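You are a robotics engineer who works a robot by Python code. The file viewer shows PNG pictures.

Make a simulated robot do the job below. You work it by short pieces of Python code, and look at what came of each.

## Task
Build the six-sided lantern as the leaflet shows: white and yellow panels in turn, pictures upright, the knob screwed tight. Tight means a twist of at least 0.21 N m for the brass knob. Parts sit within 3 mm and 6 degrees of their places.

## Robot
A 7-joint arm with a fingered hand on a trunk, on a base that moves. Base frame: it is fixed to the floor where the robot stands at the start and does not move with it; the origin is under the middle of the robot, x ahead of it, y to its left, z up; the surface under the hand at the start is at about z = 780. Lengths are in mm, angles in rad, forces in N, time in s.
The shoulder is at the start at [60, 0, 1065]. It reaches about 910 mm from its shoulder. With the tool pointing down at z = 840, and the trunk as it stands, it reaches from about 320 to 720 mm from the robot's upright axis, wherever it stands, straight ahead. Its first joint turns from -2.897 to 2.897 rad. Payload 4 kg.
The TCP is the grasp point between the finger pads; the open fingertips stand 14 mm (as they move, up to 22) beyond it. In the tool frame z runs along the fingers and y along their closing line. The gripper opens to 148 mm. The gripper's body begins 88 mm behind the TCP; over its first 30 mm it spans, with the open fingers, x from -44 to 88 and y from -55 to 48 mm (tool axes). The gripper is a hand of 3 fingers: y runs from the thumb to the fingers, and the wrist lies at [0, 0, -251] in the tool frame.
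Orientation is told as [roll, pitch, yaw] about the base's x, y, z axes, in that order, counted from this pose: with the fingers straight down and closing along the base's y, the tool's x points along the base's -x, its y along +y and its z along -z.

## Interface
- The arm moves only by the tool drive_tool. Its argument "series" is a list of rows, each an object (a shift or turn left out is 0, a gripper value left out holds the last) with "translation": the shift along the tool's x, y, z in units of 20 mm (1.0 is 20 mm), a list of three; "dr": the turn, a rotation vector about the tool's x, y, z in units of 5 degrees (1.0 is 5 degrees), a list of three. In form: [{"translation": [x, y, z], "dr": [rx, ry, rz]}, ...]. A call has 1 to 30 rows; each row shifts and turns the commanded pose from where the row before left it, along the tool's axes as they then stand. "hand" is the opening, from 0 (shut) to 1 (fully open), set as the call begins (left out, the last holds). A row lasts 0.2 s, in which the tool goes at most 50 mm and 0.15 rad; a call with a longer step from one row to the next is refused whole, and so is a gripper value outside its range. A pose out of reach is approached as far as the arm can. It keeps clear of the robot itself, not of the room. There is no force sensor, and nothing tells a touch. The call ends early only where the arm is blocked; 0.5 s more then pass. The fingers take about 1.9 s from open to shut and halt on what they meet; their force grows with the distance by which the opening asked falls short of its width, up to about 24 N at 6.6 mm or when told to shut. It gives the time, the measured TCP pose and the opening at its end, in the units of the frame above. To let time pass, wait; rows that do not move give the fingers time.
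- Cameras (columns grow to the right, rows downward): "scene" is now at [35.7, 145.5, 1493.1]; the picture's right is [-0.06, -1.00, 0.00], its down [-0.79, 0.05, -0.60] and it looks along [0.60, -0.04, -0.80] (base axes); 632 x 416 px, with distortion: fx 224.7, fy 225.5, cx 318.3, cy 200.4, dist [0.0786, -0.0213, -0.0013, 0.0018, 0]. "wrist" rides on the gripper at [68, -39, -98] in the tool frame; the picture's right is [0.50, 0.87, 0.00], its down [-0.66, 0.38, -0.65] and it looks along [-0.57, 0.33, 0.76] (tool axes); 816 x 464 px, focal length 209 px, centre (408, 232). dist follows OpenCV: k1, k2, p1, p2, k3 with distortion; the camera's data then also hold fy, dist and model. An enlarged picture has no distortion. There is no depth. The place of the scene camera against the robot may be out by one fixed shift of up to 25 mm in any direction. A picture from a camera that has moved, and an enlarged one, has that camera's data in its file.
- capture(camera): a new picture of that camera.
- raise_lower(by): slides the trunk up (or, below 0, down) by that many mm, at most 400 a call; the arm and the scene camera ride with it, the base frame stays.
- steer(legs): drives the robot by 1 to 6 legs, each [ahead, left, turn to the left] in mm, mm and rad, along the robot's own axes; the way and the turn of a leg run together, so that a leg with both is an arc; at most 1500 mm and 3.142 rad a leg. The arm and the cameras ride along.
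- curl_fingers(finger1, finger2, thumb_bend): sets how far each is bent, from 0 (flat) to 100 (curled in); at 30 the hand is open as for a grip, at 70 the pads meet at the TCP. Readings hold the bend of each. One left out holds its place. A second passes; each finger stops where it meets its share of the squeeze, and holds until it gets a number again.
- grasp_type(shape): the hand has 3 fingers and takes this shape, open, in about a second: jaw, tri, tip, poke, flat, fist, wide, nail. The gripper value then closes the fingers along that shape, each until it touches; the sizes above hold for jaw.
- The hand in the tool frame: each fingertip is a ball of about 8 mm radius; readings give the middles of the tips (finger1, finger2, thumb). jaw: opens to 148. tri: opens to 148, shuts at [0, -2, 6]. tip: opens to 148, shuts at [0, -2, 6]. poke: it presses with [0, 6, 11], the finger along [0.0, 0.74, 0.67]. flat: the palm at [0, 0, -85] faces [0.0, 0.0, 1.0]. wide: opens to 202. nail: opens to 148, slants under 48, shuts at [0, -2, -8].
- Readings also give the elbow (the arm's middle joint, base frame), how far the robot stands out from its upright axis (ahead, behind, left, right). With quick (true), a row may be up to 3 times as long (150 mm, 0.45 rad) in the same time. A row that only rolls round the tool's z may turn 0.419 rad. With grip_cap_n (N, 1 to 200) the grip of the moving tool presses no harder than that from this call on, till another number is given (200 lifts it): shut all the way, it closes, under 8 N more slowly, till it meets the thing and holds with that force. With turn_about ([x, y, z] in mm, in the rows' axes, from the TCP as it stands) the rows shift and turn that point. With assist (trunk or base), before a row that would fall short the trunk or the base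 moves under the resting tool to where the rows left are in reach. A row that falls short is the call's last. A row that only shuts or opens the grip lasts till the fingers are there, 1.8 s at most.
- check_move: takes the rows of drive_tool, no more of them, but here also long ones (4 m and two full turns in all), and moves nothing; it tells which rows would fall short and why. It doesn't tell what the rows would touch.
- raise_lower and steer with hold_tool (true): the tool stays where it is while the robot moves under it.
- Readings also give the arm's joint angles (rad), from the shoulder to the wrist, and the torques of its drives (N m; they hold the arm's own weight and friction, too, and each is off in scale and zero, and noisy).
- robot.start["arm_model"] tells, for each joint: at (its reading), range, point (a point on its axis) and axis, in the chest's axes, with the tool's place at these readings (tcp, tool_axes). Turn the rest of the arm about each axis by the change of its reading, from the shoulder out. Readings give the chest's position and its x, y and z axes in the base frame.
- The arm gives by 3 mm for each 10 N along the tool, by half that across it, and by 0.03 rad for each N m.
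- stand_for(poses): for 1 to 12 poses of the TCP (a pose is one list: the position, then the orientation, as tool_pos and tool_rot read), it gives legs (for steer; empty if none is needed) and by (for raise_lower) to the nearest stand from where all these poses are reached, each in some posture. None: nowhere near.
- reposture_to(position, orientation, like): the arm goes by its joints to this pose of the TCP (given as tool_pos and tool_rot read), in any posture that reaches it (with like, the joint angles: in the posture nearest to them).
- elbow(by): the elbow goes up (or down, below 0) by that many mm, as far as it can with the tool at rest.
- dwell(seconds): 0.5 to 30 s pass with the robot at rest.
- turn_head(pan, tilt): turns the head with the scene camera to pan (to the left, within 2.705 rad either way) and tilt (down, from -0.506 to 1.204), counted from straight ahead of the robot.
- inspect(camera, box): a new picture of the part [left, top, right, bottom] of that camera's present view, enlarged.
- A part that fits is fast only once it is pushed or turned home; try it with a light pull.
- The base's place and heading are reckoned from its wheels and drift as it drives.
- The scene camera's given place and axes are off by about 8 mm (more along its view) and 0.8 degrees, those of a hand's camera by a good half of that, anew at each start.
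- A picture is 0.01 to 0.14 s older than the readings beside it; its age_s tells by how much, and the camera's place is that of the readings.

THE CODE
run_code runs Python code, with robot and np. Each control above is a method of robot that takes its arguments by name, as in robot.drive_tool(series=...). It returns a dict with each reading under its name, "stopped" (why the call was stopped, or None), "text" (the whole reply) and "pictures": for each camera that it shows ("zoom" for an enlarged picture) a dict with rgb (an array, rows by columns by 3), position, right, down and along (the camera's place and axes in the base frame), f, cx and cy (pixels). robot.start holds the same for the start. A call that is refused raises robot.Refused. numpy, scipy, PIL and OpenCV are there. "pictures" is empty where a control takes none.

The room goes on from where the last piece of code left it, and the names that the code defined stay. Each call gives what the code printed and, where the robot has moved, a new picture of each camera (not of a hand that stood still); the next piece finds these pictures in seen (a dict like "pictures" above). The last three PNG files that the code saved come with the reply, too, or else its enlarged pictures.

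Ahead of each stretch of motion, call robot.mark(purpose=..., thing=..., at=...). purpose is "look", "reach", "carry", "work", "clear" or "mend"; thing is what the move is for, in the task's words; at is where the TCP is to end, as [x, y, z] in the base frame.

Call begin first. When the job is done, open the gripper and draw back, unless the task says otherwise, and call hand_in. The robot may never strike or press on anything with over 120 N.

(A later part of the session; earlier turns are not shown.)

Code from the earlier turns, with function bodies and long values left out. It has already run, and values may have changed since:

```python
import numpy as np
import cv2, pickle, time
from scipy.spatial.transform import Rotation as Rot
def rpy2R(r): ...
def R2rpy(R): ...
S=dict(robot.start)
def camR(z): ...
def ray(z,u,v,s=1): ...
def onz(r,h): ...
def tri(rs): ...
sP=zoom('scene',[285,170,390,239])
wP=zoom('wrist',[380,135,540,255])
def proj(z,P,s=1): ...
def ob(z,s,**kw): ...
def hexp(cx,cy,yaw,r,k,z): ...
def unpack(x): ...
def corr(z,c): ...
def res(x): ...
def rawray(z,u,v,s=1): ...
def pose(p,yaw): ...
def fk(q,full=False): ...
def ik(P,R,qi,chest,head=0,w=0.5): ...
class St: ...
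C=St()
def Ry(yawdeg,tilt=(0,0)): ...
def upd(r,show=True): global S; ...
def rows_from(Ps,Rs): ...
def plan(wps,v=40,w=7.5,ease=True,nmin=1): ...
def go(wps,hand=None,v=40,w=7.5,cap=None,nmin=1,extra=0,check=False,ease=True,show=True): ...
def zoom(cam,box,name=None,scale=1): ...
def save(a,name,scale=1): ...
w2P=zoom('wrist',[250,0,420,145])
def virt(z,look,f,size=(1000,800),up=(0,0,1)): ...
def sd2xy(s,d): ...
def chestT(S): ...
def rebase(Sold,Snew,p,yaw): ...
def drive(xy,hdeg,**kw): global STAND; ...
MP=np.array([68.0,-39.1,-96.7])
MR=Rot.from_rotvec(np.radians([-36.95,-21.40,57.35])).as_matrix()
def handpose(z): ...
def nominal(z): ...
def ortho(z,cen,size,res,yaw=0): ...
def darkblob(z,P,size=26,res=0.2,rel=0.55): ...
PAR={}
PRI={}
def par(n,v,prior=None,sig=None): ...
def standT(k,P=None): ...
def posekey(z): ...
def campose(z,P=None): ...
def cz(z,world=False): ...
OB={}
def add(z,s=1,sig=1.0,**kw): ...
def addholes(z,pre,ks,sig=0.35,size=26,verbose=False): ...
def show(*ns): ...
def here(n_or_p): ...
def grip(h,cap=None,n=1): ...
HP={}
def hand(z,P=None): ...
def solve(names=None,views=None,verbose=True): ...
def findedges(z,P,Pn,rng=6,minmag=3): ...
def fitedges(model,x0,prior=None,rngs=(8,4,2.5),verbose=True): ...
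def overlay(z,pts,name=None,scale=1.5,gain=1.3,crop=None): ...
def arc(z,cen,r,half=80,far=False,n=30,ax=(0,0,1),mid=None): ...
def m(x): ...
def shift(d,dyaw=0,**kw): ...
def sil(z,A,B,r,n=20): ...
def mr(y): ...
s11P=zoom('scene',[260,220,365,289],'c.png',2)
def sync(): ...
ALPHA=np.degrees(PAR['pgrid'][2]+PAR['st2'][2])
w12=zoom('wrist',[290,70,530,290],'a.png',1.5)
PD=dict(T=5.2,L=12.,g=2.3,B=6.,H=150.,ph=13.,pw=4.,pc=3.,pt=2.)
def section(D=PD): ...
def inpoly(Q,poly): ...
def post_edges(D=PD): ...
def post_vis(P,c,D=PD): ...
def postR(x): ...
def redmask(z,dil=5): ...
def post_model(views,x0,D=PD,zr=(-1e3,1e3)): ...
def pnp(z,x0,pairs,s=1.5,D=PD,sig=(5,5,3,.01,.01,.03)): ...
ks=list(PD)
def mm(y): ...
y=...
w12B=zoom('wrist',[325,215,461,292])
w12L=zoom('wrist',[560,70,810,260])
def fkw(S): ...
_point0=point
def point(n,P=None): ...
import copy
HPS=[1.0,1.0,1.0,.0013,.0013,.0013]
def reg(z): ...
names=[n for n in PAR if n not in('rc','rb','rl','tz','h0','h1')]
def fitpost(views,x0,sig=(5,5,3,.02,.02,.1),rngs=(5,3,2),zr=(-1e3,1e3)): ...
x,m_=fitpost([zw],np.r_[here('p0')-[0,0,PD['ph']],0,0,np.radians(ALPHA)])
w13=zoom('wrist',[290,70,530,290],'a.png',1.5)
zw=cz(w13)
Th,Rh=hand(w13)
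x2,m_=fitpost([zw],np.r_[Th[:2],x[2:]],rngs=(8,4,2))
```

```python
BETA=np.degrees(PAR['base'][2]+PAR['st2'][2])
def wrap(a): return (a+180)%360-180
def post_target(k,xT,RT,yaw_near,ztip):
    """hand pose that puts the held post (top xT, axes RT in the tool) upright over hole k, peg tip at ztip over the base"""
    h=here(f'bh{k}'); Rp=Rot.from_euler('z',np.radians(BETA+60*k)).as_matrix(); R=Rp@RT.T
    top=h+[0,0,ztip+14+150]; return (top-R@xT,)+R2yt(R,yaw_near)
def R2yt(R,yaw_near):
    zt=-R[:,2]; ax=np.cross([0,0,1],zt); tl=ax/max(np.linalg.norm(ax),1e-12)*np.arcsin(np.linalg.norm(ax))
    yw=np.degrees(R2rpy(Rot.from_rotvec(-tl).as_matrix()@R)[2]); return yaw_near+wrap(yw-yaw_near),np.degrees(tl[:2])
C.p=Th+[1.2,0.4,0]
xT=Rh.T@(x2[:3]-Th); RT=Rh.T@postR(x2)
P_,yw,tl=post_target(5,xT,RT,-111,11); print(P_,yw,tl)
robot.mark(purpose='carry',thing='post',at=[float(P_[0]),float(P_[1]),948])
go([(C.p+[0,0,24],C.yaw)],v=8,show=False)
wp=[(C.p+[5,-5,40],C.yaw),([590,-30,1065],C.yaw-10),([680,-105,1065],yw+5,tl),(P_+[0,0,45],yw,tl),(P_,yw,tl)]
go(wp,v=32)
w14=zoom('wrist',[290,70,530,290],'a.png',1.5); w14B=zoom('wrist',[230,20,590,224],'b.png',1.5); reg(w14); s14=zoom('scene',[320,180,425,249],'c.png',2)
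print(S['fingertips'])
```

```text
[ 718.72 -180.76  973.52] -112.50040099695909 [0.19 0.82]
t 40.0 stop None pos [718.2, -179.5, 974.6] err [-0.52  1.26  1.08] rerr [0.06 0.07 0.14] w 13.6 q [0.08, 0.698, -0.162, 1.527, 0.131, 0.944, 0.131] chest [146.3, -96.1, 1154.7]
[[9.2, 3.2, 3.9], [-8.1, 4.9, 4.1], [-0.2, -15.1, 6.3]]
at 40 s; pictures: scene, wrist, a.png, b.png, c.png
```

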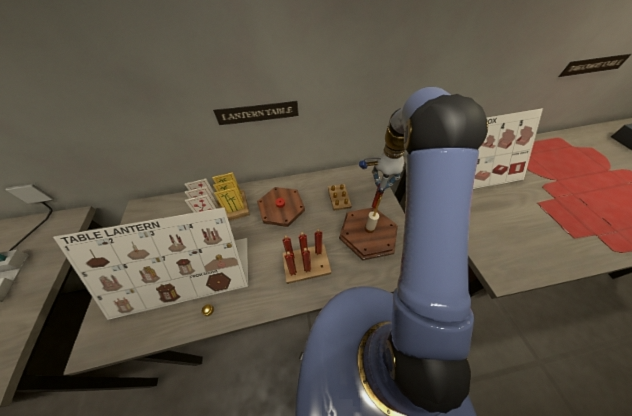

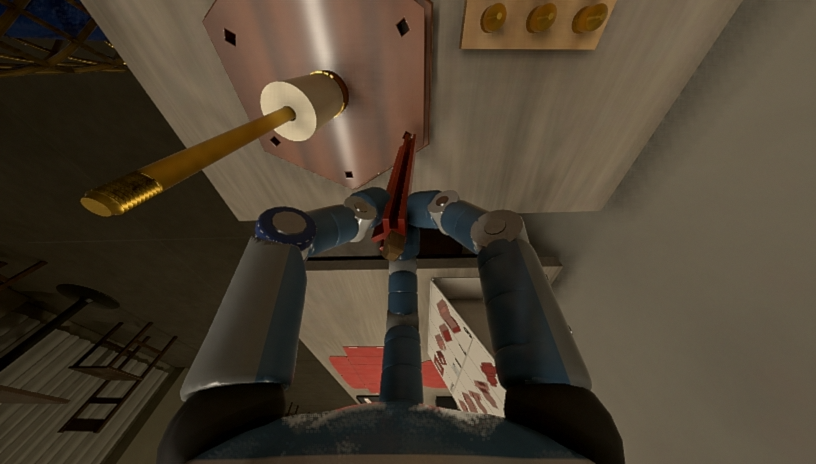

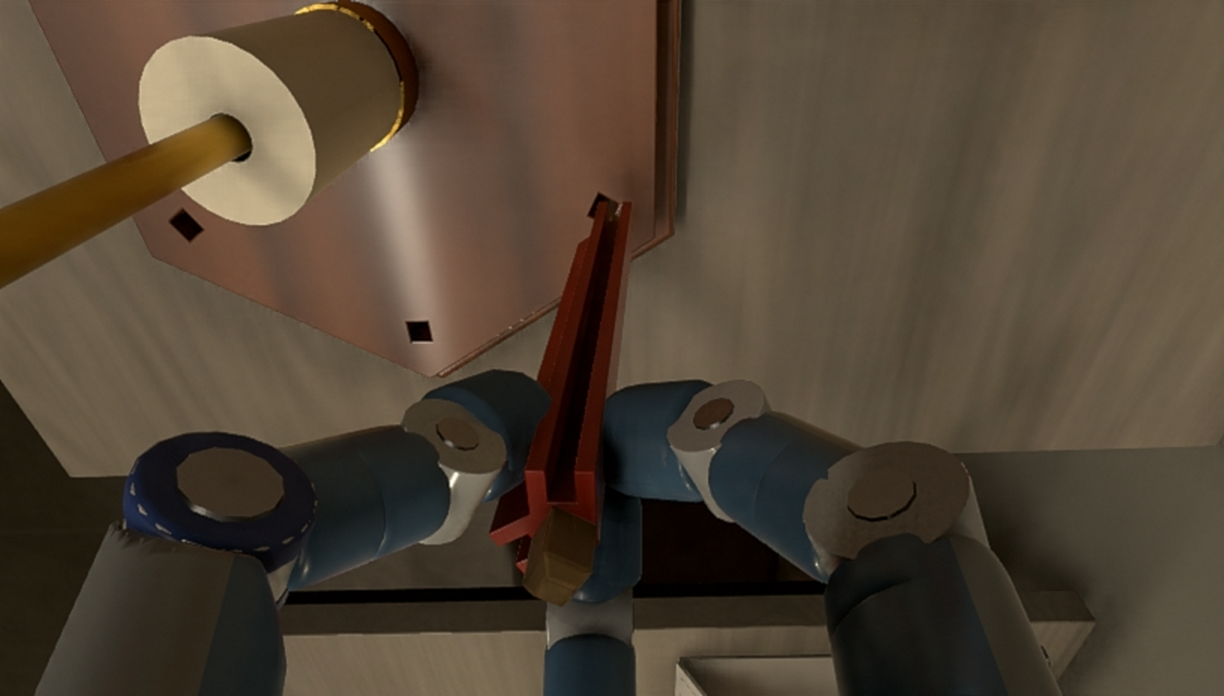

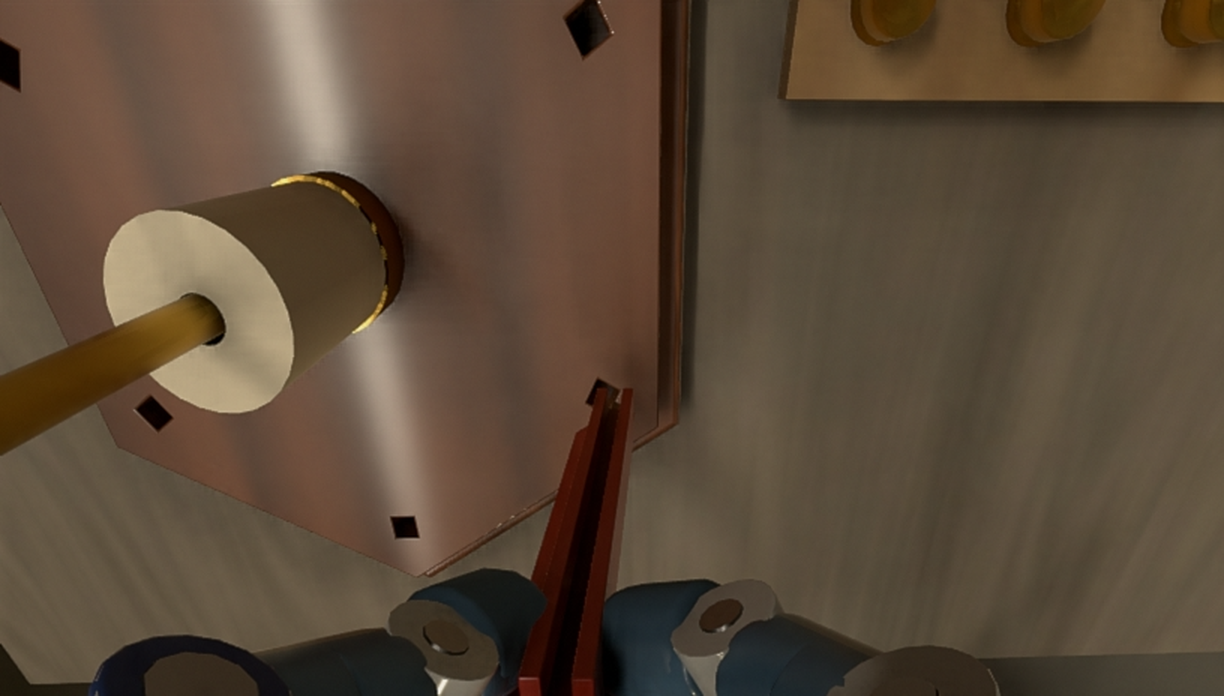

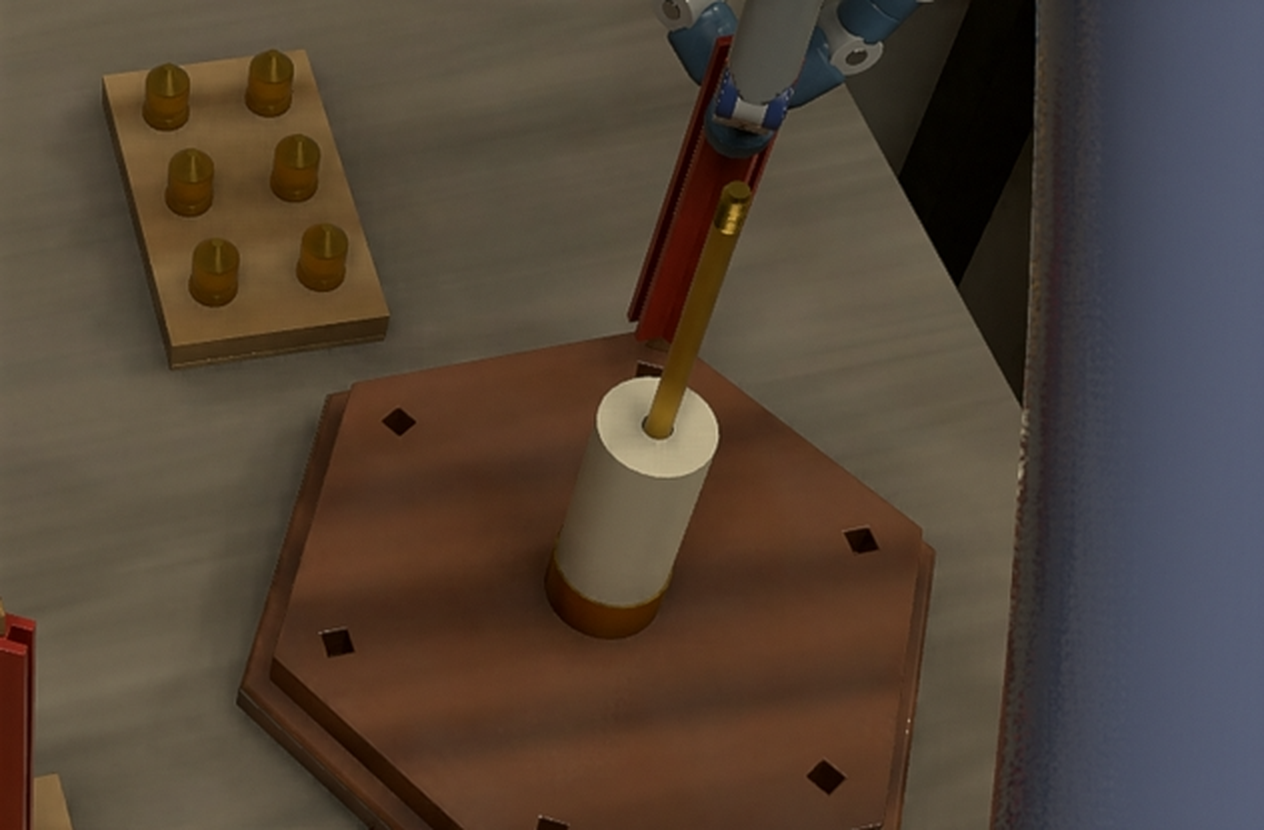

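```python
w14W=zoom('wrist',[200,10,520,192])
def localise(z,ks=range(6),size=30):
    """hand pose of this moment from the base's holes"""
    addholes(z,'bh',ks,0.6,size=size,verbose=False); print('holes',[n for n in OB.get(id(z),(0,{}))[1] if n[:2]=='bh'])
    solve([posekey(z)],views=[z]); print(posekey(z),PAR[posekey(z)][:3],np.degrees(PAR[posekey(z)][3:]))
localise(w14W,[0,1,3,4])
zw=cz(w14);Th,Rh=hand(w14)
x0=np.r_[Th+Rh@xT,0,0,np.radians(BETA+300)]
x=pnp(zw,x0,[(6,0,(527,471)),(1,0,(594,471)),(8,0,(490,533)),(6,1,(599,202)),(1,1,(632,202))],sig=(5,5,3,.1,.1,.1))
x,m_=fitpost([zw],x,sig=(5,5,3,.1,.1,.1)); print(x[:3],np.degrees(x[3:]),'in tool',Rh.T@(x[:3]-Th))
tip=x[:3]+postR(x)@[0,0,-164]; print('tip-hole',tip-here('bh5'))
P,t=post_edges(); zs=cz(s14); m2=post_model([zs],x)
overlay(zw,[a[1] for a in m_(x)],'a.png',2,1.6,crop=(500,100,1100,900)); overlay(zs,[a[1] for a in m2(x)]+[here('bh5'),tip],'b.png',4,1.6,crop=(1100,0,1700,900))
```

```text
holes ['bh0', 'bh3', 'bh4']
rms 0.85 outliers []
hp40.0 [-0.57 -1.37 -0.22] [-0.07  0.04  0.01]
pnp 0.9
edge fit: n 121 median 0.25 p85 0.81
[ 714.74 -179.13  988.99] [ -0.94  -3.18 339.14] in tool [  0.51  -4.78 -14.78]
tip-hole [ 5.96 -1.48 12.47]
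at 40 s; pictures: a.png, b.png
```

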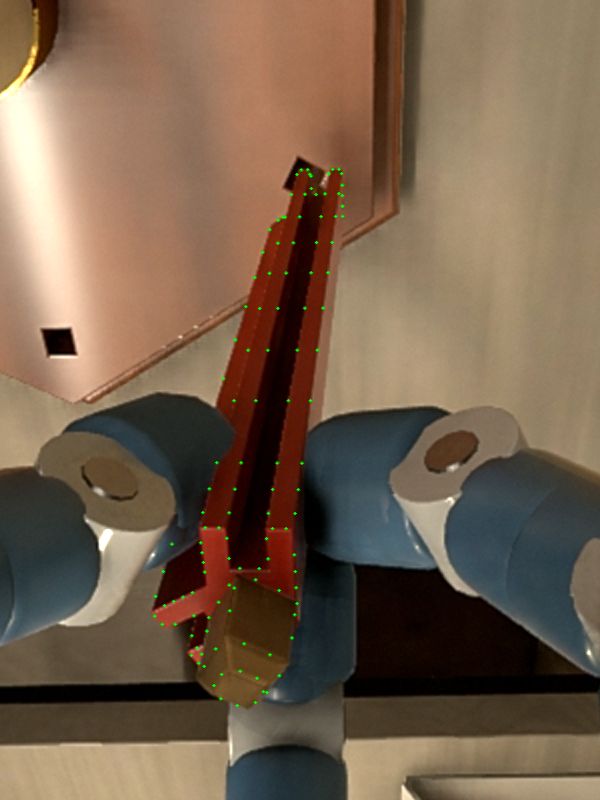

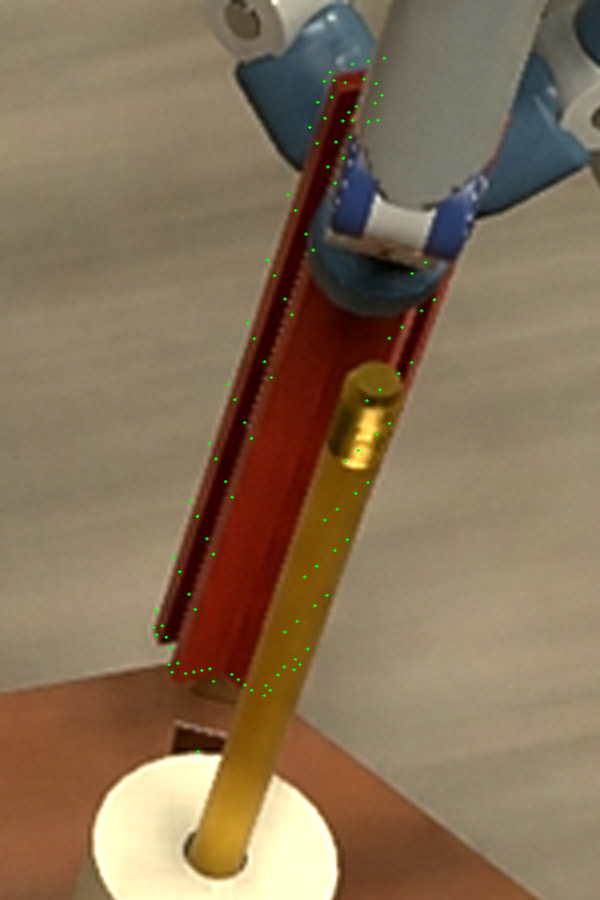

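```python
HELD=dict(xT=Rh.T@(x[:3]-Th),RT=Rh.T@postR(x),Th=Th,Rh=Rh,x=x)
def R2x(R):
    zt=R[:,2]; ax=np.cross([0,0,1],zt); tl=ax/max(np.linalg.norm(ax),1e-12)*np.arcsin(np.linalg.norm(ax))
    M=Rot.from_rotvec(-tl).as_matrix()@R; return np.r_[tl[:2],np.arctan2(M[1,0],M[0,0])]
def held_wp(top,Rp):
    """waypoint (relative to the last measurement) that brings the held part's origin to top, with axes Rp"""
    Rn=Rp@HELD['RT'].T; Tn=top-Rn@HELD['xT']; dR=Rn@HELD['Rh'].T
    yw,tl=R2yt(dR@HELD.get('cR',C.R),C.yaw); return (HELD.get('cp',C.p)+Tn-HELD['Th'],yw,tl)
def post_wp(k,ztip): return held_wp(here(f'bh{k}')+[0,0,ztip+164],Rot.from_euler('z',np.radians(BETA+60*k)).as_matrix())
def post_search(z,x0):
    """coarse pose by the red silhouette"""
    from scipy.optimize import minimize
    redmask(z); red=z['red'].astype(np.float32); sec=section(); H,W=red.shape
    def render(x):
        R=postR(x); im=np.zeros((H,W),np.uint8)
        top=proj(z,np.c_[sec,0*sec[:,0]]@R.T+x[:3]); bot=proj(z,np.c_[sec,0*sec[:,0]-150]@R.T+x[:3])
        for i in range(len(sec)): cv2.fillConvexPoly(im,(np.array([top[i],top[i-1],bot[i-1],bot[i]])*16-8).astype(np.int32),255,cv2.LINE_AA,4)
        cv2.fillPoly(im,[(top*16-8).astype(np.int32)],255,cv2.LINE_AA,4); return im/255.
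    im=cv2.GaussianBlur(z['rgb'],(0,0),1).astype(float); pure=(im[...,0]>1.9*im[...,1]+2).astype(np.float32); blue=(im[...,2]>im[...,0])
    wgt=np.where(pure>0,1.0,np.where(blue,-0.15,-0.6))
    sc=np.array([3,3,.02,.02]); idx=[0,1,3,4]
    def mk(y): x=x0.copy(); x[idx]+=y*sc; return x
    best=min((minimize(lambda y:-(render(mk(y))*wgt).sum(),s,method='Nelder-Mead',options=dict(initial_simplex=s+np.vstack([np.zeros(4),np.eye(4)]),xatol=.03,fatol=2,maxfev=250)) for s in [np.zeros(4)]),key=lambda r:r.fun)
    return mk(best.x)
def measure_post(k,search=False,holes=range(6),pic='a.png'):
    global zw,zs,wa,wb,ss
    wa=zoom('wrist',[310,100,490,275]); reg(wa); wb=zoom('wrist',[200,5,616,240]); ss=zoom('scene',[320,180,425,249] if k in(0,5,4) else [320,195,425,264])
    localise(wb,[j for j in holes if j!=k])
    zw=cz(wa);Th,Rh=hand(wa); x=np.r_[Th+Rh@HELD['xT'],R2x(Rh@HELD['RT'])]
    if search: x=post_search(zw,x)
    x,m_=fitpost([zw],x,sig=(5,5,3,.1,.1,.1),rngs=(7,4,2))
    HELD.update(xT=Rh.T@(x[:3]-Th),RT=Rh.T@postR(x),Th=Th,Rh=Rh,x=x,cp=C.p.copy(),cR=C.R.copy())
    tip=x[:3]+postR(x)@[0,0,-164]
    print('post in tool',HELD['xT'],'tilt',np.degrees(x[3:5]),'yaw err',wrap(np.degrees(x[5])-BETA-60*k).round(2),'tip-hole',tip-here(f'bh{k}'))
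    zs=cz(ss); m2=post_model([zs],x); q=proj(zs,x[:3]-[0,0,90],3)[0].astype(int)
    A=overlay(zw,[a[1] for a in m_(x)],None,1.5,1.6,crop=(400,0,900,696))
    B=overlay(zs,[a[1] for a in m2(x)]+[here(f'bh{k}'),tip],None,3,1.6); B=np.pad(B,((400,400),(400,400),(0,0)))[q[1]+400-348:q[1]+400+348,q[0]+400-250:q[0]+400+250]
    save(np.hstack([A,B]),pic)
HELD.update(cp=C.p.copy(),cR=C.R.copy())
w=post_wp(5,4); print(w)
go([w],v=4,w=1.5)
measure_post(5,holes=[0,1,3,4])
```

```text
(array([ 721.03, -181.71,  965.09]), np.float64(-112.20051643831235), array([1.11, 4.01]))
t 40.9 stop None pos [721.2, -183.1, 966.5] err [ 0.17 -1.39  1.41] rerr [-0.21 -0.29 -0.23] w 13.6 q [0.091, 0.749, -0.161, 1.457, 0.131, 1.012, 0.129] chest [146.4, -96.2, 1154.7]
holes ['bh0', 'bh3', 'bh4']
rms 0.59 outliers []
hp40.9 [-0.17 -0.69 -0.14] [-0.05  0.01  0.01]
edge fit: n 119 median 0.24 p85 0.81
post in tool [  0.24  -4.67 -14.47] tilt [-0.25 -0.48] yaw err -0.22 tip-hole [ 1.51 -2.07  4.68]
at 41 s; pictures: scene, wrist, a.png
```

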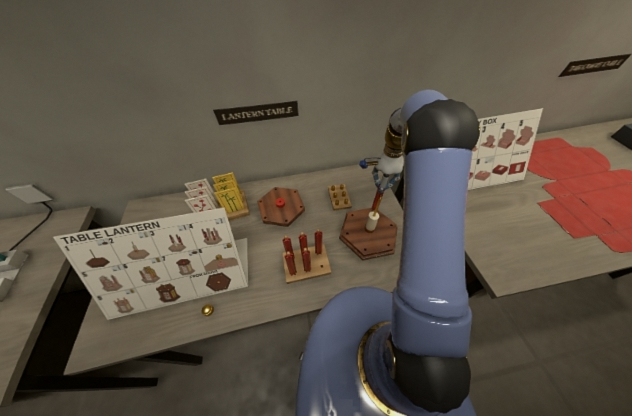

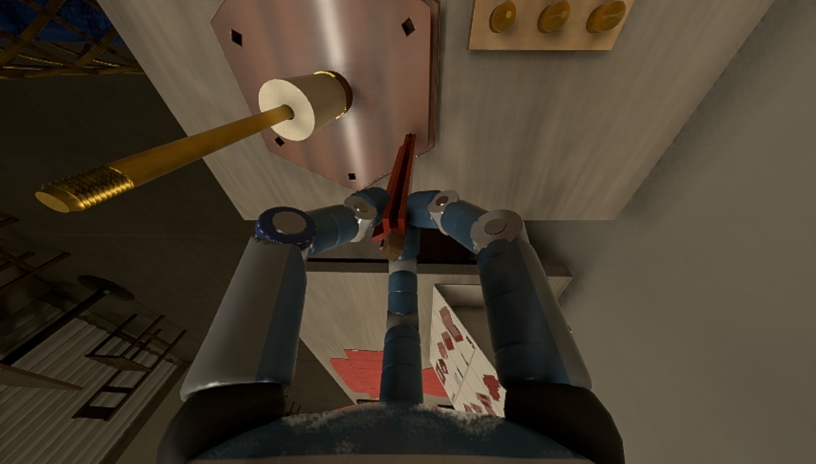

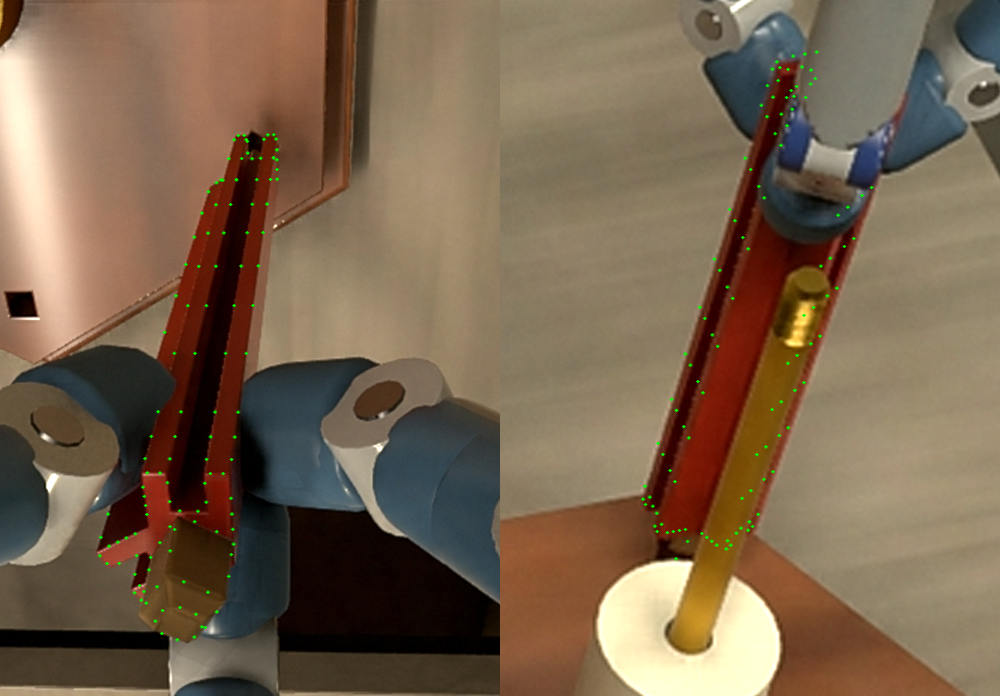

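```python
def occl(z,Pw,others):
    v=np.ones(len(Pw),bool)
    for xo in others:
        R=postR(xo); c=R.T@(z['position']-xo[:3]); Q=(Pw-xo[:3])@R; d=c-Q
        t=np.clip(-(Q[:,:2]*d[:,:2]).sum(1)/(d[:,:2]**2).sum(1),0,1); N=Q+d*t[:,None]
        v&=~((np.linalg.norm(N[:,:2],axis=1)<14)&(N[:,2]<25)&(t>0))
    return v
XS=[np.r_[point(f'p{i}')-[0,0,14],0,0,PAR['pgrid'][2]] for i in range(6)]
vs=[cz(z,True) for z in(wP,w2P,sP,s11P)]
def big(sel=None):
    P,t=post_edges(); S_=[]
    for z in vs:
        for i,xx in enumerate(XS):
            R=postR(xx);Pw=P@R.T+xx[:3]
            S_.append((z,i,post_vis(P,R.T@(z['position']-xx[:3]))&occl(z,Pw,[o for j,o in enumerate(XS) if j!=i])))
    def m(y):
        D=dict(zip(ks,y[:9]));P,t=post_edges(D);out=[]
        for n,(z,i,v) in enumerate(S_):
            if v.sum()<3: continue
            xx=XS[i].copy();xx[:2]+=y[9+2*i:11+2*i];xx[2]+=y[21]; R=postR(xx); off=y[22+3*(n//6):25+3*(n//6)]
            out.append((z,P[v]@R.T+xx[:3]+off,(P[v]+.2*t[v])@R.T+xx[:3]+off))
        return out
    return m
y0=np.r_[[PD[k] for k in ks],np.zeros(25)]
mb=big(); yb=fitedges(mb,y0,prior=lambda y:np.r_[(y-y0)[:9]/2,(y-y0)[9:22]/1.,(y-y0)[22:]/0.3],rngs=(3,2,1.5))
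print(dict(zip(ks,yb[:9].round(2)))); print(yb[9:22],yb[22:].reshape(-1,3))
```

```text
edge fit: n 2959 median 0.21 p85 0.63
{'T': np.float64(5.37), 'L': np.float64(11.88), 'g': np.float64(2.25), 'B': np.float64(5.98), 'H': np.float64(150.28), 'ph': np.float64(13.99), 'pw': np.float64(3.97), 'pc': np.float64(2.81), 'pt': np.float64(2.42)}
[-0.18  0.07 -0.16 -0.02 -0.15 -0.13 -0.11  0.1  -0.09  0.01 -0.09 -0.07  0.2 ] [[ 0.05  0.56  0.8 ]
 [-0.28 -0.12 -0.01]
 [-0.01  0.   -0.01]
 [-0.04  0.03  0.  ]]
at 41 s; pictures: none, as the robot has not moved
```

```python
PD.update(T=5.38,L=11.9,g=2.25,B=6.,H=150.1,ph=14.,pw=3.97,pc=2.85,pt=2.42)
def scene_local(ss,ks=range(6)):
    zs=cz(ss); d=[b[0]-here(f'bh{k}') for k in ks for b in [darkblob(zs,here(f'bh{k}'))] if b is not None and 8<min(b[1:3]) and max(b[1:3])<10.3]
    if d: print('scene holes off',np.mean(d,0),len(d)); zs['position']=zs['position']-np.mean(d,0)
    return zs
def refit_post(k,usescene=True,pic='a.png'):
    global zs
    x=HELD['x']; Th,Rh=HELD['Th'],HELD['Rh']
    x,m_=fitpost([zw],x,sig=(5,5,3,.1,.1,.1),rngs=(3,2,2)); print('wrist only tip-hole',x[:3]+postR(x)@[0,0,-164]-here(f'bh{k}'))
    zs=scene_local(ss); m2=post_model([zs],x,zr=(-151,-110))
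    if usescene:
        x0=x.copy(); x=fitedges(lambda y:m_(y)+m2(y),x,prior=lambda y:(y-x0)/[5,5,3,.1,.1,.1],rngs=(3,2,1.5))
    HELD.update(xT=Rh.T@(x[:3]-Th),RT=Rh.T@postR(x),x=x); tip=x[:3]+postR(x)@[0,0,-164]
    print('post in tool',HELD['xT'],'tilt',np.degrees(x[3:5]),'yaw err',wrap(np.degrees(x[5])-BETA-60*k).round(2),'tip-hole',tip-here(f'bh{k}'))
    m2=post_model([zs],x); q=proj(zs,x[:3]-[0,0,90],3)[0].astype(int)
    A=overlay(zw,[a[1] for a in m_(x)],None,1.5,1.6,crop=(400,0,900,696))
    B=overlay(zs,[a[1] for a in m2(x)]+[here(f'bh{k}'),tip],None,3,1.6); B=np.pad(B,((400,400),(400,400),(0,0)))[q[1]+400-348:q[1]+400+348,q[0]+400-250:q[0]+400+250]
    save(np.hstack([A,B]),pic)
refit_post(5)
```

```text
edge fit: n 119 median 0.27 p85 0.8
wrist only tip-hole [ 1.56 -2.45  3.8 ]
scene holes off [0.01 0.12 0.  ] 4
edge fit: n 156 median 0.27 p85 0.78
post in tool [ -0.8   -4.22 -13.24] tilt [-0.04 -0.5 ] yaw err -0.33 tip-hole [ 1.51 -2.57  3.44]
at 41 s; pictures: a.png
```

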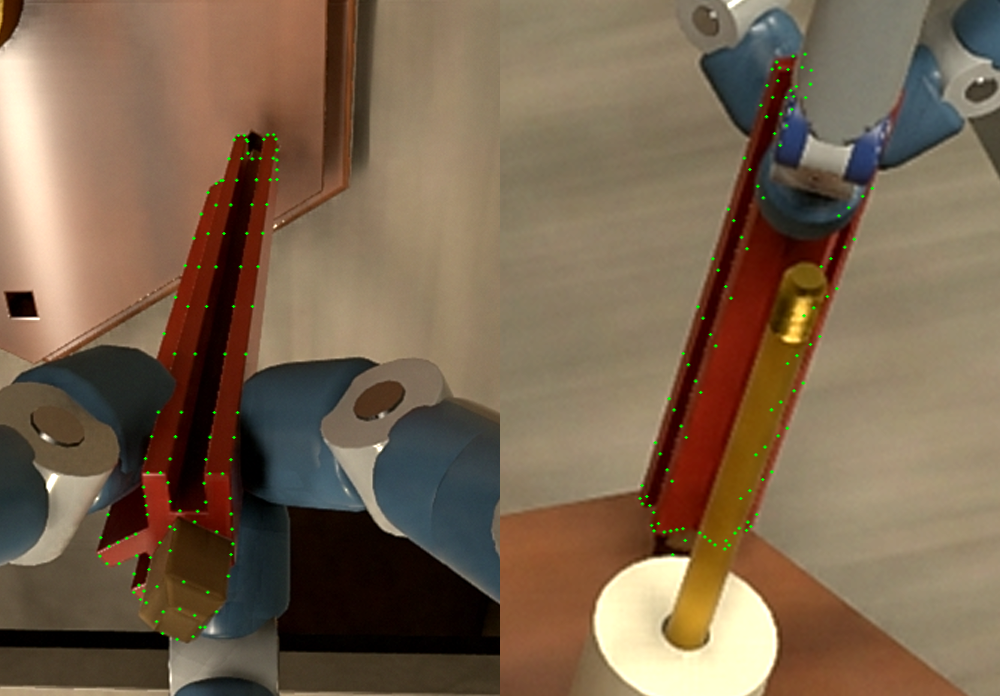

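```python
def measure_post(k,search=False,holes=range(6),pic='a.png',usescene=True):
    global zw,wa,wb,ss
    wa=zoom('wrist',[310,100,490,275]); reg(wa); wb=zoom('wrist',[200,5,616,240]); ss=zoom('scene',[320,180,425,249] if k in(0,5,4) else [320,195,425,264])
    localise(wb,[j for j in holes if j!=k])
    zw=cz(wa);Th,Rh=hand(wa); x=np.r_[Th+Rh@HELD['xT'],R2x(Rh@HELD['RT'])]
    if search: x=post_search(zw,x)
    x,m_=fitpost([zw],x,sig=(5,5,3,.1,.1,.1),rngs=(7,4,2))
    HELD.update(Th=Th,Rh=Rh,x=x,cp=C.p.copy(),cR=C.R.copy())
    refit_post(k,usescene,pic)
go([post_wp(5,1.5)],v=1.5,w=1)
measure_post(5,holes=[0,1,3,4])
```

```text
t 41.5 stop None pos [721.4, -180.8, 963.5] err [ 0.57 -1.57  0.37] rerr [-0.36 -0.31  0.07] w 13.6 q [0.087, 0.756, -0.159, 1.452, 0.127, 1.018, 0.127] chest [146.4, -96.1, 1154.7]
holes ['bh0', 'bh3', 'bh4']
rms 0.54 outliers []
hp41.5 [-0.48 -0.7   0.04] [-0.05  0.04 -0.  ]
edge fit: n 119 median 0.3 p85 0.83
edge fit: n 119 median 0.3 p85 0.82
wrist only tip-hole [-0.58 -0.27  1.43]
scene holes off [0.03 0.02 0.  ] 4
edge fit: n 155 median 0.31 p85 0.92
post in tool [ -0.93  -4.06 -13.14] tilt [-0.09  0.14] yaw err 0.16 tip-hole [-0.64 -0.36  1.14]
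at 42 s; pictures: scene, wrist, a.png
```

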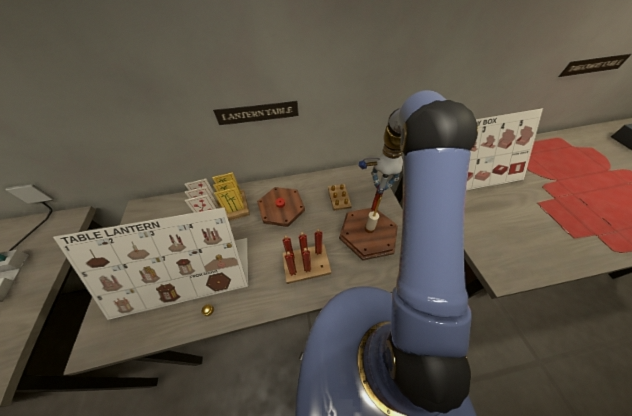

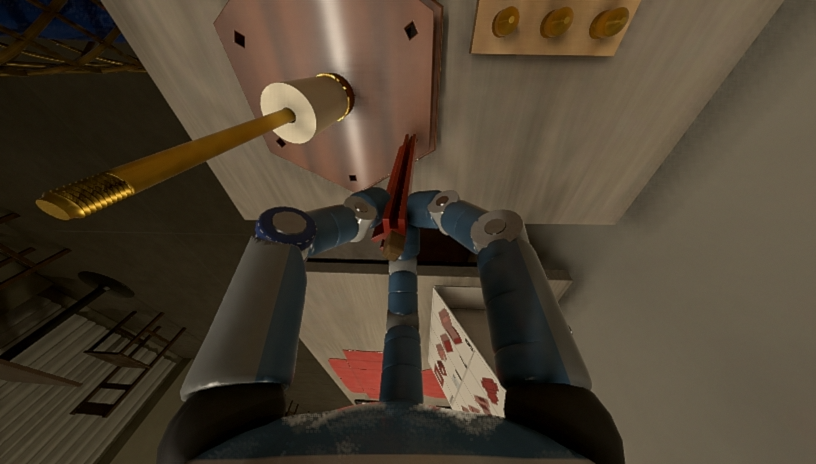

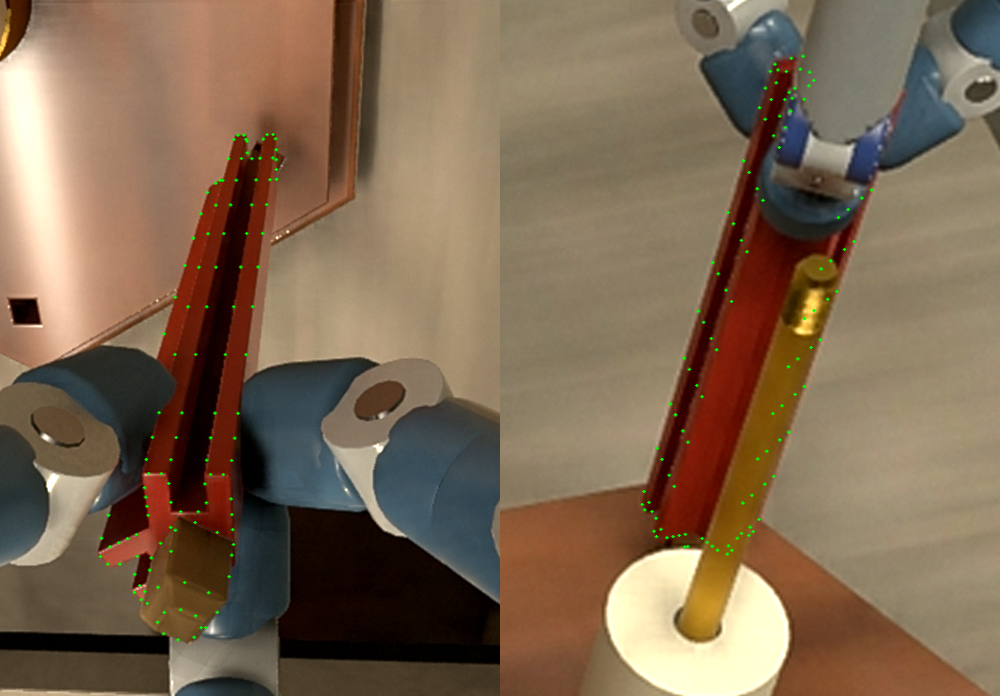

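```python
robot.mark(purpose='work',thing='post',at=[721,-181,948])
print(S['joint torques'])
go([(C.p+[0.4,0.25,-3],C.yaw),(C.p+[0.4,0.25,-18],C.yaw)],v=3.5)
print(S['joint torques'],S['fingertips'])
measure_post(5,holes=[0,1,3,4])
```

```text
[-0.95, -17.86, -0.46, -6.01, 0.06, 0.1, -0.02]
t 43.3 stop None pos [720.5, -179.5, 949.0] err [-0.73 -0.52  3.87] rerr [-0.24  0.01  0.01] w 13.6 q [0.087, 0.785, -0.155, 1.449, 0.131, 0.997, 0.127] chest [146.7, -95.7, 1154.1]
[-0.9, -13.94, -0.35, -4.09, 0.15, 0.06, 0.02] [[9.2, 3.2, 3.9], [-8.1, 4.9, 4.1], [-0.2, -15.1, 6.3]]
holes ['bh0', 'bh4']
rms 0.44 outliers []
hp43.3 [-0.19 -0.52 -0.  ] [-0.04  0.02  0.01]
edge fit: n 120 median 0.3 p85 0.8
edge fit: n 120 median 0.3 p85 0.79
wrist only tip-hole [  0.19   0.5  -12.89]
scene holes off [-0.04  0.07  0.  ] 4
edge fit: n 149 median 0.31 p85 1.02
post in tool [ -0.71  -4.34 -13.89] tilt [-0.06  0.01] yaw err 0.29 tip-hole [  0.16   0.42 -13.04]
at 43 s; pictures: scene, wrist, a.png
```

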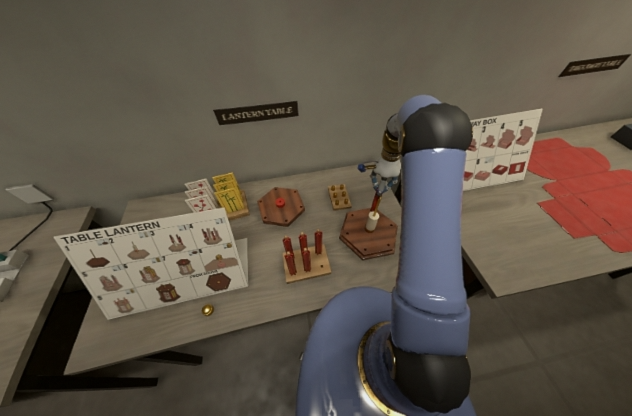

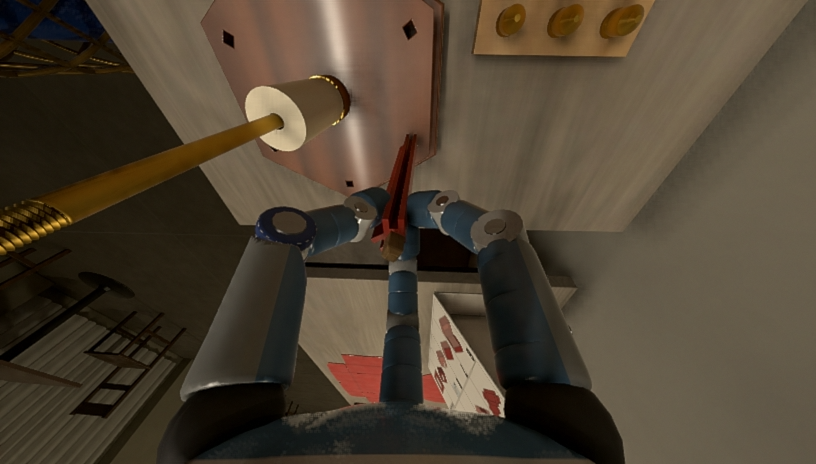

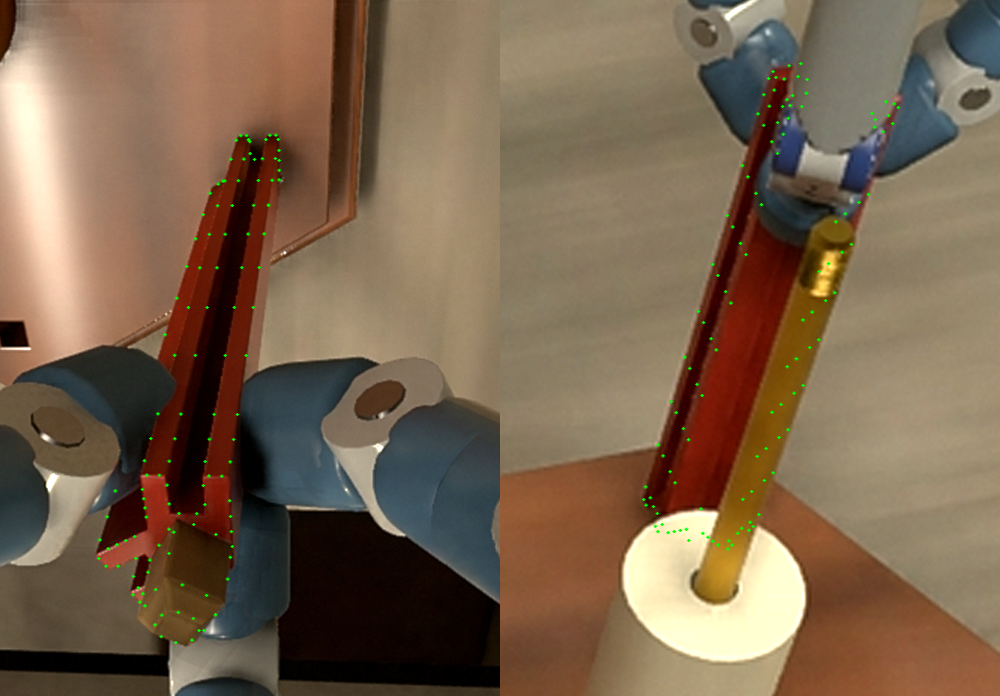

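```python
go([(C.p+[0,0,-4.5],C.yaw)],v=2.5)
print(S['joint torques'],S['fingertips'])
measure_post(5,holes=[0,1,3,4])
```

```text
t 43.9 stop None pos [720.6, -179.8, 948.5] err [-0.63 -0.82  7.87] rerr [-0.26 -0.04  0.01] w 13.8 q [0.089, 0.789, -0.155, 1.447, 0.131, 0.995, 0.127] chest [146.8, -95.7, 1153.7]
[-0.26, -8.86, 0.12, -1.22, 0.18, -0.32, -0.06] [[9.2, 3.2, 3.9], [-8.1, 4.9, 4.1], [-0.8, -14.4, 4.0]]
holes ['bh0', 'bh4']
rms 0.43 outliers []
hp43.9 [-0.17 -0.45 -0.01] [-0.03  0.01  0.01]
edge fit: n 119 median 0.31 p85 0.84
edge fit: n 119 median 0.3 p85 0.85
wrist only tip-hole [  0.14   0.44 -12.97]
scene holes off [-0.05  0.11  0.  ] 4
edge fit: n 148 median 0.33 p85 1.01
post in tool [ -0.7   -4.4  -14.43] tilt [0.01 0.04] yaw err 0.34 tip-hole [  0.13   0.37 -13.01]
at 44 s; pictures: scene, wrist, a.png
```

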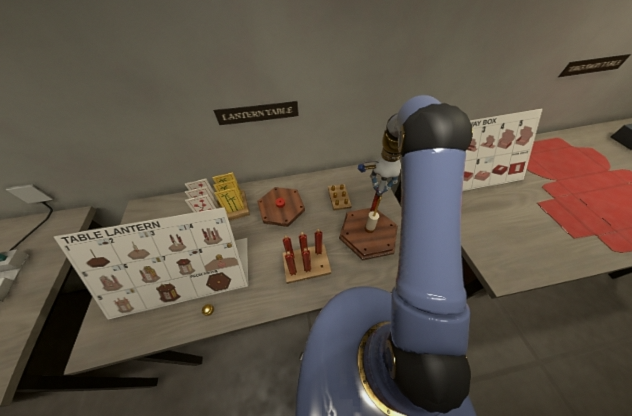

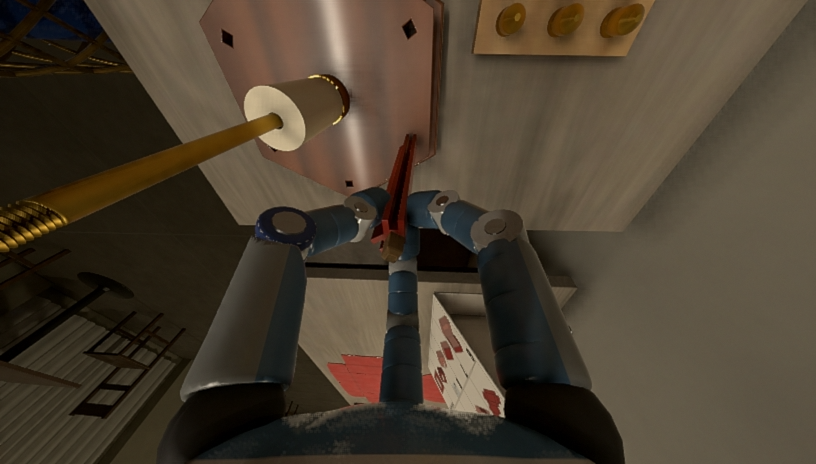

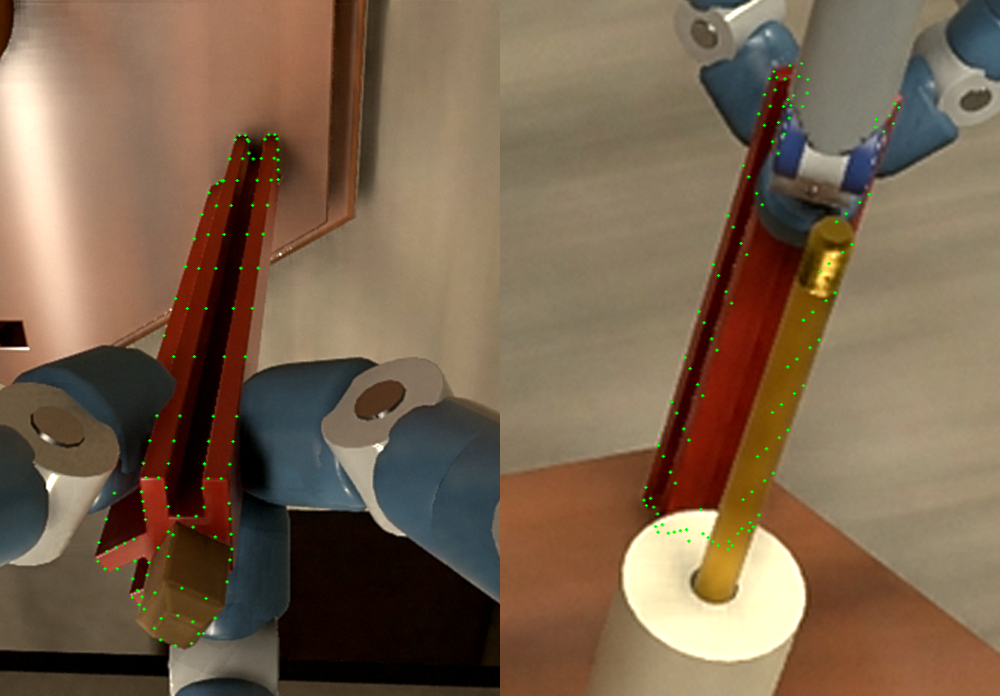

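```python
go([(C.p+[0,0,10.2],C.yaw)],v=3.5)
print(S['joint torques'],S['fingertips'])
measure_post(5,holes=[0,1,3,4])
```

```text
t 44.9 stop None pos [720.7, -180.6, 952.1] err [-0.53 -1.62  1.27] rerr [-0.19  0.12  0.01] w 13.8 q [0.087, 0.78, -0.155, 1.447, 0.129, 1.005, 0.127] chest [148.0, -97.3, 1155.3]
[-0.68, -18.66, -0.77, -6.34, 0.07, 0.27, 0.0] [[9.2, 3.2, 3.9], [-8.1, 4.9, 4.1], [-0.8, -14.4, 4.0]]
holes ['bh0', 'bh4']
rms 0.5 outliers []
hp44.9 [ 0.06 -0.76  0.03] [-0.05 -0.    0.01]
edge fit: n 118 median 0.34 p85 0.82
edge fit: n 119 median 0.33 p85 0.82
wrist only tip-hole [ -0.15  -0.   -10.52]
scene holes off [0.02 0.03 0.  ] 4
edge fit: n 153 median 0.37 p85 1.5
post in tool [ -0.73  -4.29 -13.48] tilt [-0.06  0.11] yaw err 0.15 tip-hole [ -0.16  -0.06 -10.56]
at 45 s; pictures: scene, wrist, a.png
```

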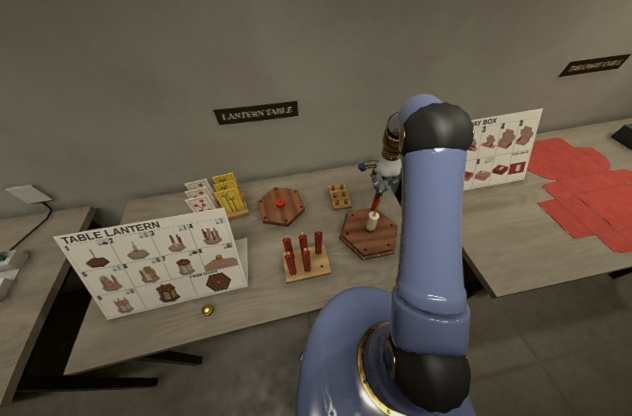

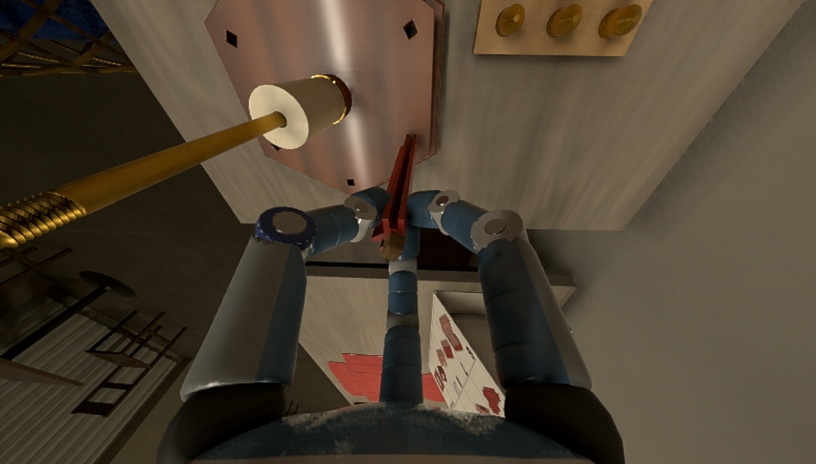

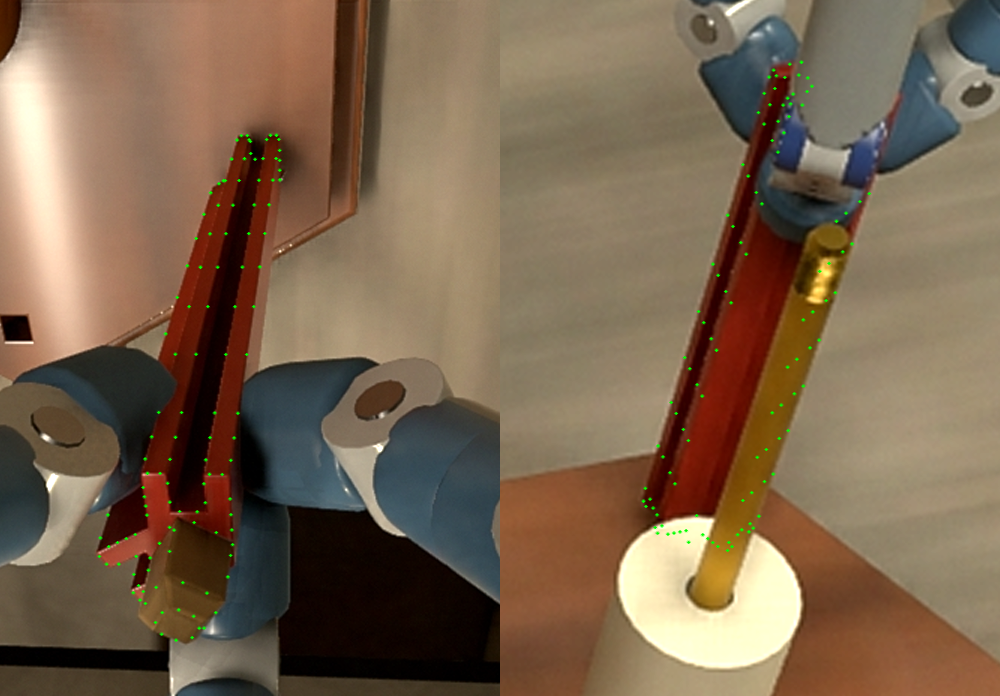

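```python
go([(C.p+[0,0,-3.5],C.yaw)],v=3.5,show=False)
robot.mark(purpose='clear',thing='post',at=[721,-181,1000])
grip(0.25)
wr=zoom('wrist',[310,100,490,275]); reg(wr); wrb=zoom('wrist',[200,5,616,240]); localise(wrb,[0,1,3,4])
xr,m_=fitpost([cz(wr)],np.r_[here('bh5')+[0,0,150],0,0,np.radians(BETA+300)],rngs=(7,4,2)); print('released post',xr[:3]-here('bh5'),np.degrees(xr[3:]))
def reach_post(i,yw,vias):
    global xp,zw
    p=here(f'p{i}'); u=np.array([np.cos(np.radians(ALPHA)),np.sin(np.radians(ALPHA)),0]); tg=p+3.5*u+[0,0,22]
    robot.mark(purpose='reach',thing='post',at=[float(tg[0]),float(tg[1]),936])
    go(vias+[(tg+[0,0,14],yw,(0,0)),(tg,yw,(0,0))],hand=0.23,v=36)
    wa=zoom('wrist',[310,80,490,255]); reg(wa); zw=cz(wa); Th,Rh=hand(wa)
    x0=np.r_[p-[0,0,14],0,0,np.radians(ALPHA)]
    xp=coarse_post(zw,x0)
    xp,m_=fitpost([zw],xp,sig=(5,5,1,.002,.002,.02),rngs=(5,3,2)); print('post-pred',xp[:3]-x0[:3],np.degrees(xp[3:]),'in tool',Rh.T@(xp[:3]-Th))
    HELD.update(Th=Th,Rh=Rh,cp=C.p.copy(),cR=C.R.copy())
    overlay(zw,[a[1] for a in m_(xp)],'a.png',1.5,1.6,crop=(300,0,950,696))
def gradmag(z):
    if 'gm' not in z:
        im=cv2.GaussianBlur(z['rgb'].astype(np.float32),(0,0),1.5); z['gm']=(cv2.Sobel(im,cv2.CV_32F,1,0)/8,cv2.Sobel(im,cv2.CV_32F,0,1)/8)
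    return z['gm']
def edgescore(M):
    s=0
    for z,P,Pn in M:
        gx,gy=gradmag(z); a=proj(z,P);t=proj(z,Pn)-a;t/=np.linalg.norm(t,axis=1)[:,None]
        i=np.clip(a.astype(int),0,[gx.shape[1]-1,gx.shape[0]-1]); g=-gx[i[:,1],i[:,0]]*t[:,1:]+gy[i[:,1],i[:,0]]*t[:,:1]
        s+=np.minimum(np.linalg.norm(g,axis=1),6).sum()
    return s
def coarse_post(z,x0,rng=6):
    P,t=post_edges(); R=postR(x0); v=post_vis(P,R.T@(z['position']-x0[:3])); A=P[v]@R.T+x0[:3];B=A+.2*t[v]@R.T
    g=np.arange(-rng,rng+.01,0.4); sc=np.array([[edgescore([(z,A+[a,b,0],B+[a,b,0])]) for b in g] for a in g])
    i,j=np.unravel_index(sc.argmax(),sc.shape); x=x0.copy(); x[:2]+=g[i],g[j]; print('coarse',g[i].round(1),g[j].round(1),(sc.max()/np.median(sc)).round(2)); return x
c0=C.p.copy()
reach_post(1,ALPHA-90,[(c0+[0,0,45],C.yaw),([690,-120,1050],C.yaw+5,(0,0)),([590,0,1050],-92)])
```

```text
t 46.7 stop None pos [720.4, -179.0, 949.0] err [-0.83 -0.02  1.67] rerr [-0.21  0.06  0.07] w 38.0 q [0.087, 0.784, -0.155, 1.452, 0.131, 0.998, 0.129] chest [148.1, -97.4, 1155.4]
[[22.0, 12.6, 4.3], [-21.8, 12.8, 5.3], [-0.4, -27.1, 6.2]] [61.0, 61.0, 59.0]
holes ['bh0']
rms 0.87 outliers []
hp46.7 [-0.35 -0.82 -0.01] [-0.05  0.03  0.  ]
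edge fit: n 121 median 0.34 p85 0.92
released post [ -0.28  -0.11 150.56] [  0.08  -0.15 339.73]
t 50.3 stop None pos [493.2, 98.1, 986.7] err [-0.24  0.55  1.43] rerr [-0.01  0.06 -0.23] w 34.0 q [-0.469, 0.253, 0.108, 2.238, -0.044, 0.653, 0.473] chest [147.9, -97.3, 1155.4]
coarse -1.6 -0.4 2.05
edge fit: n 126 median 0.26 p85 0.7
post-pred [-1.76  0.01  0.7 ] [ 0.06 -0.01  9.96] in tool [-0.35 -5.76 36.53]
at 50 s; pictures: scene, wrist, a.png
```

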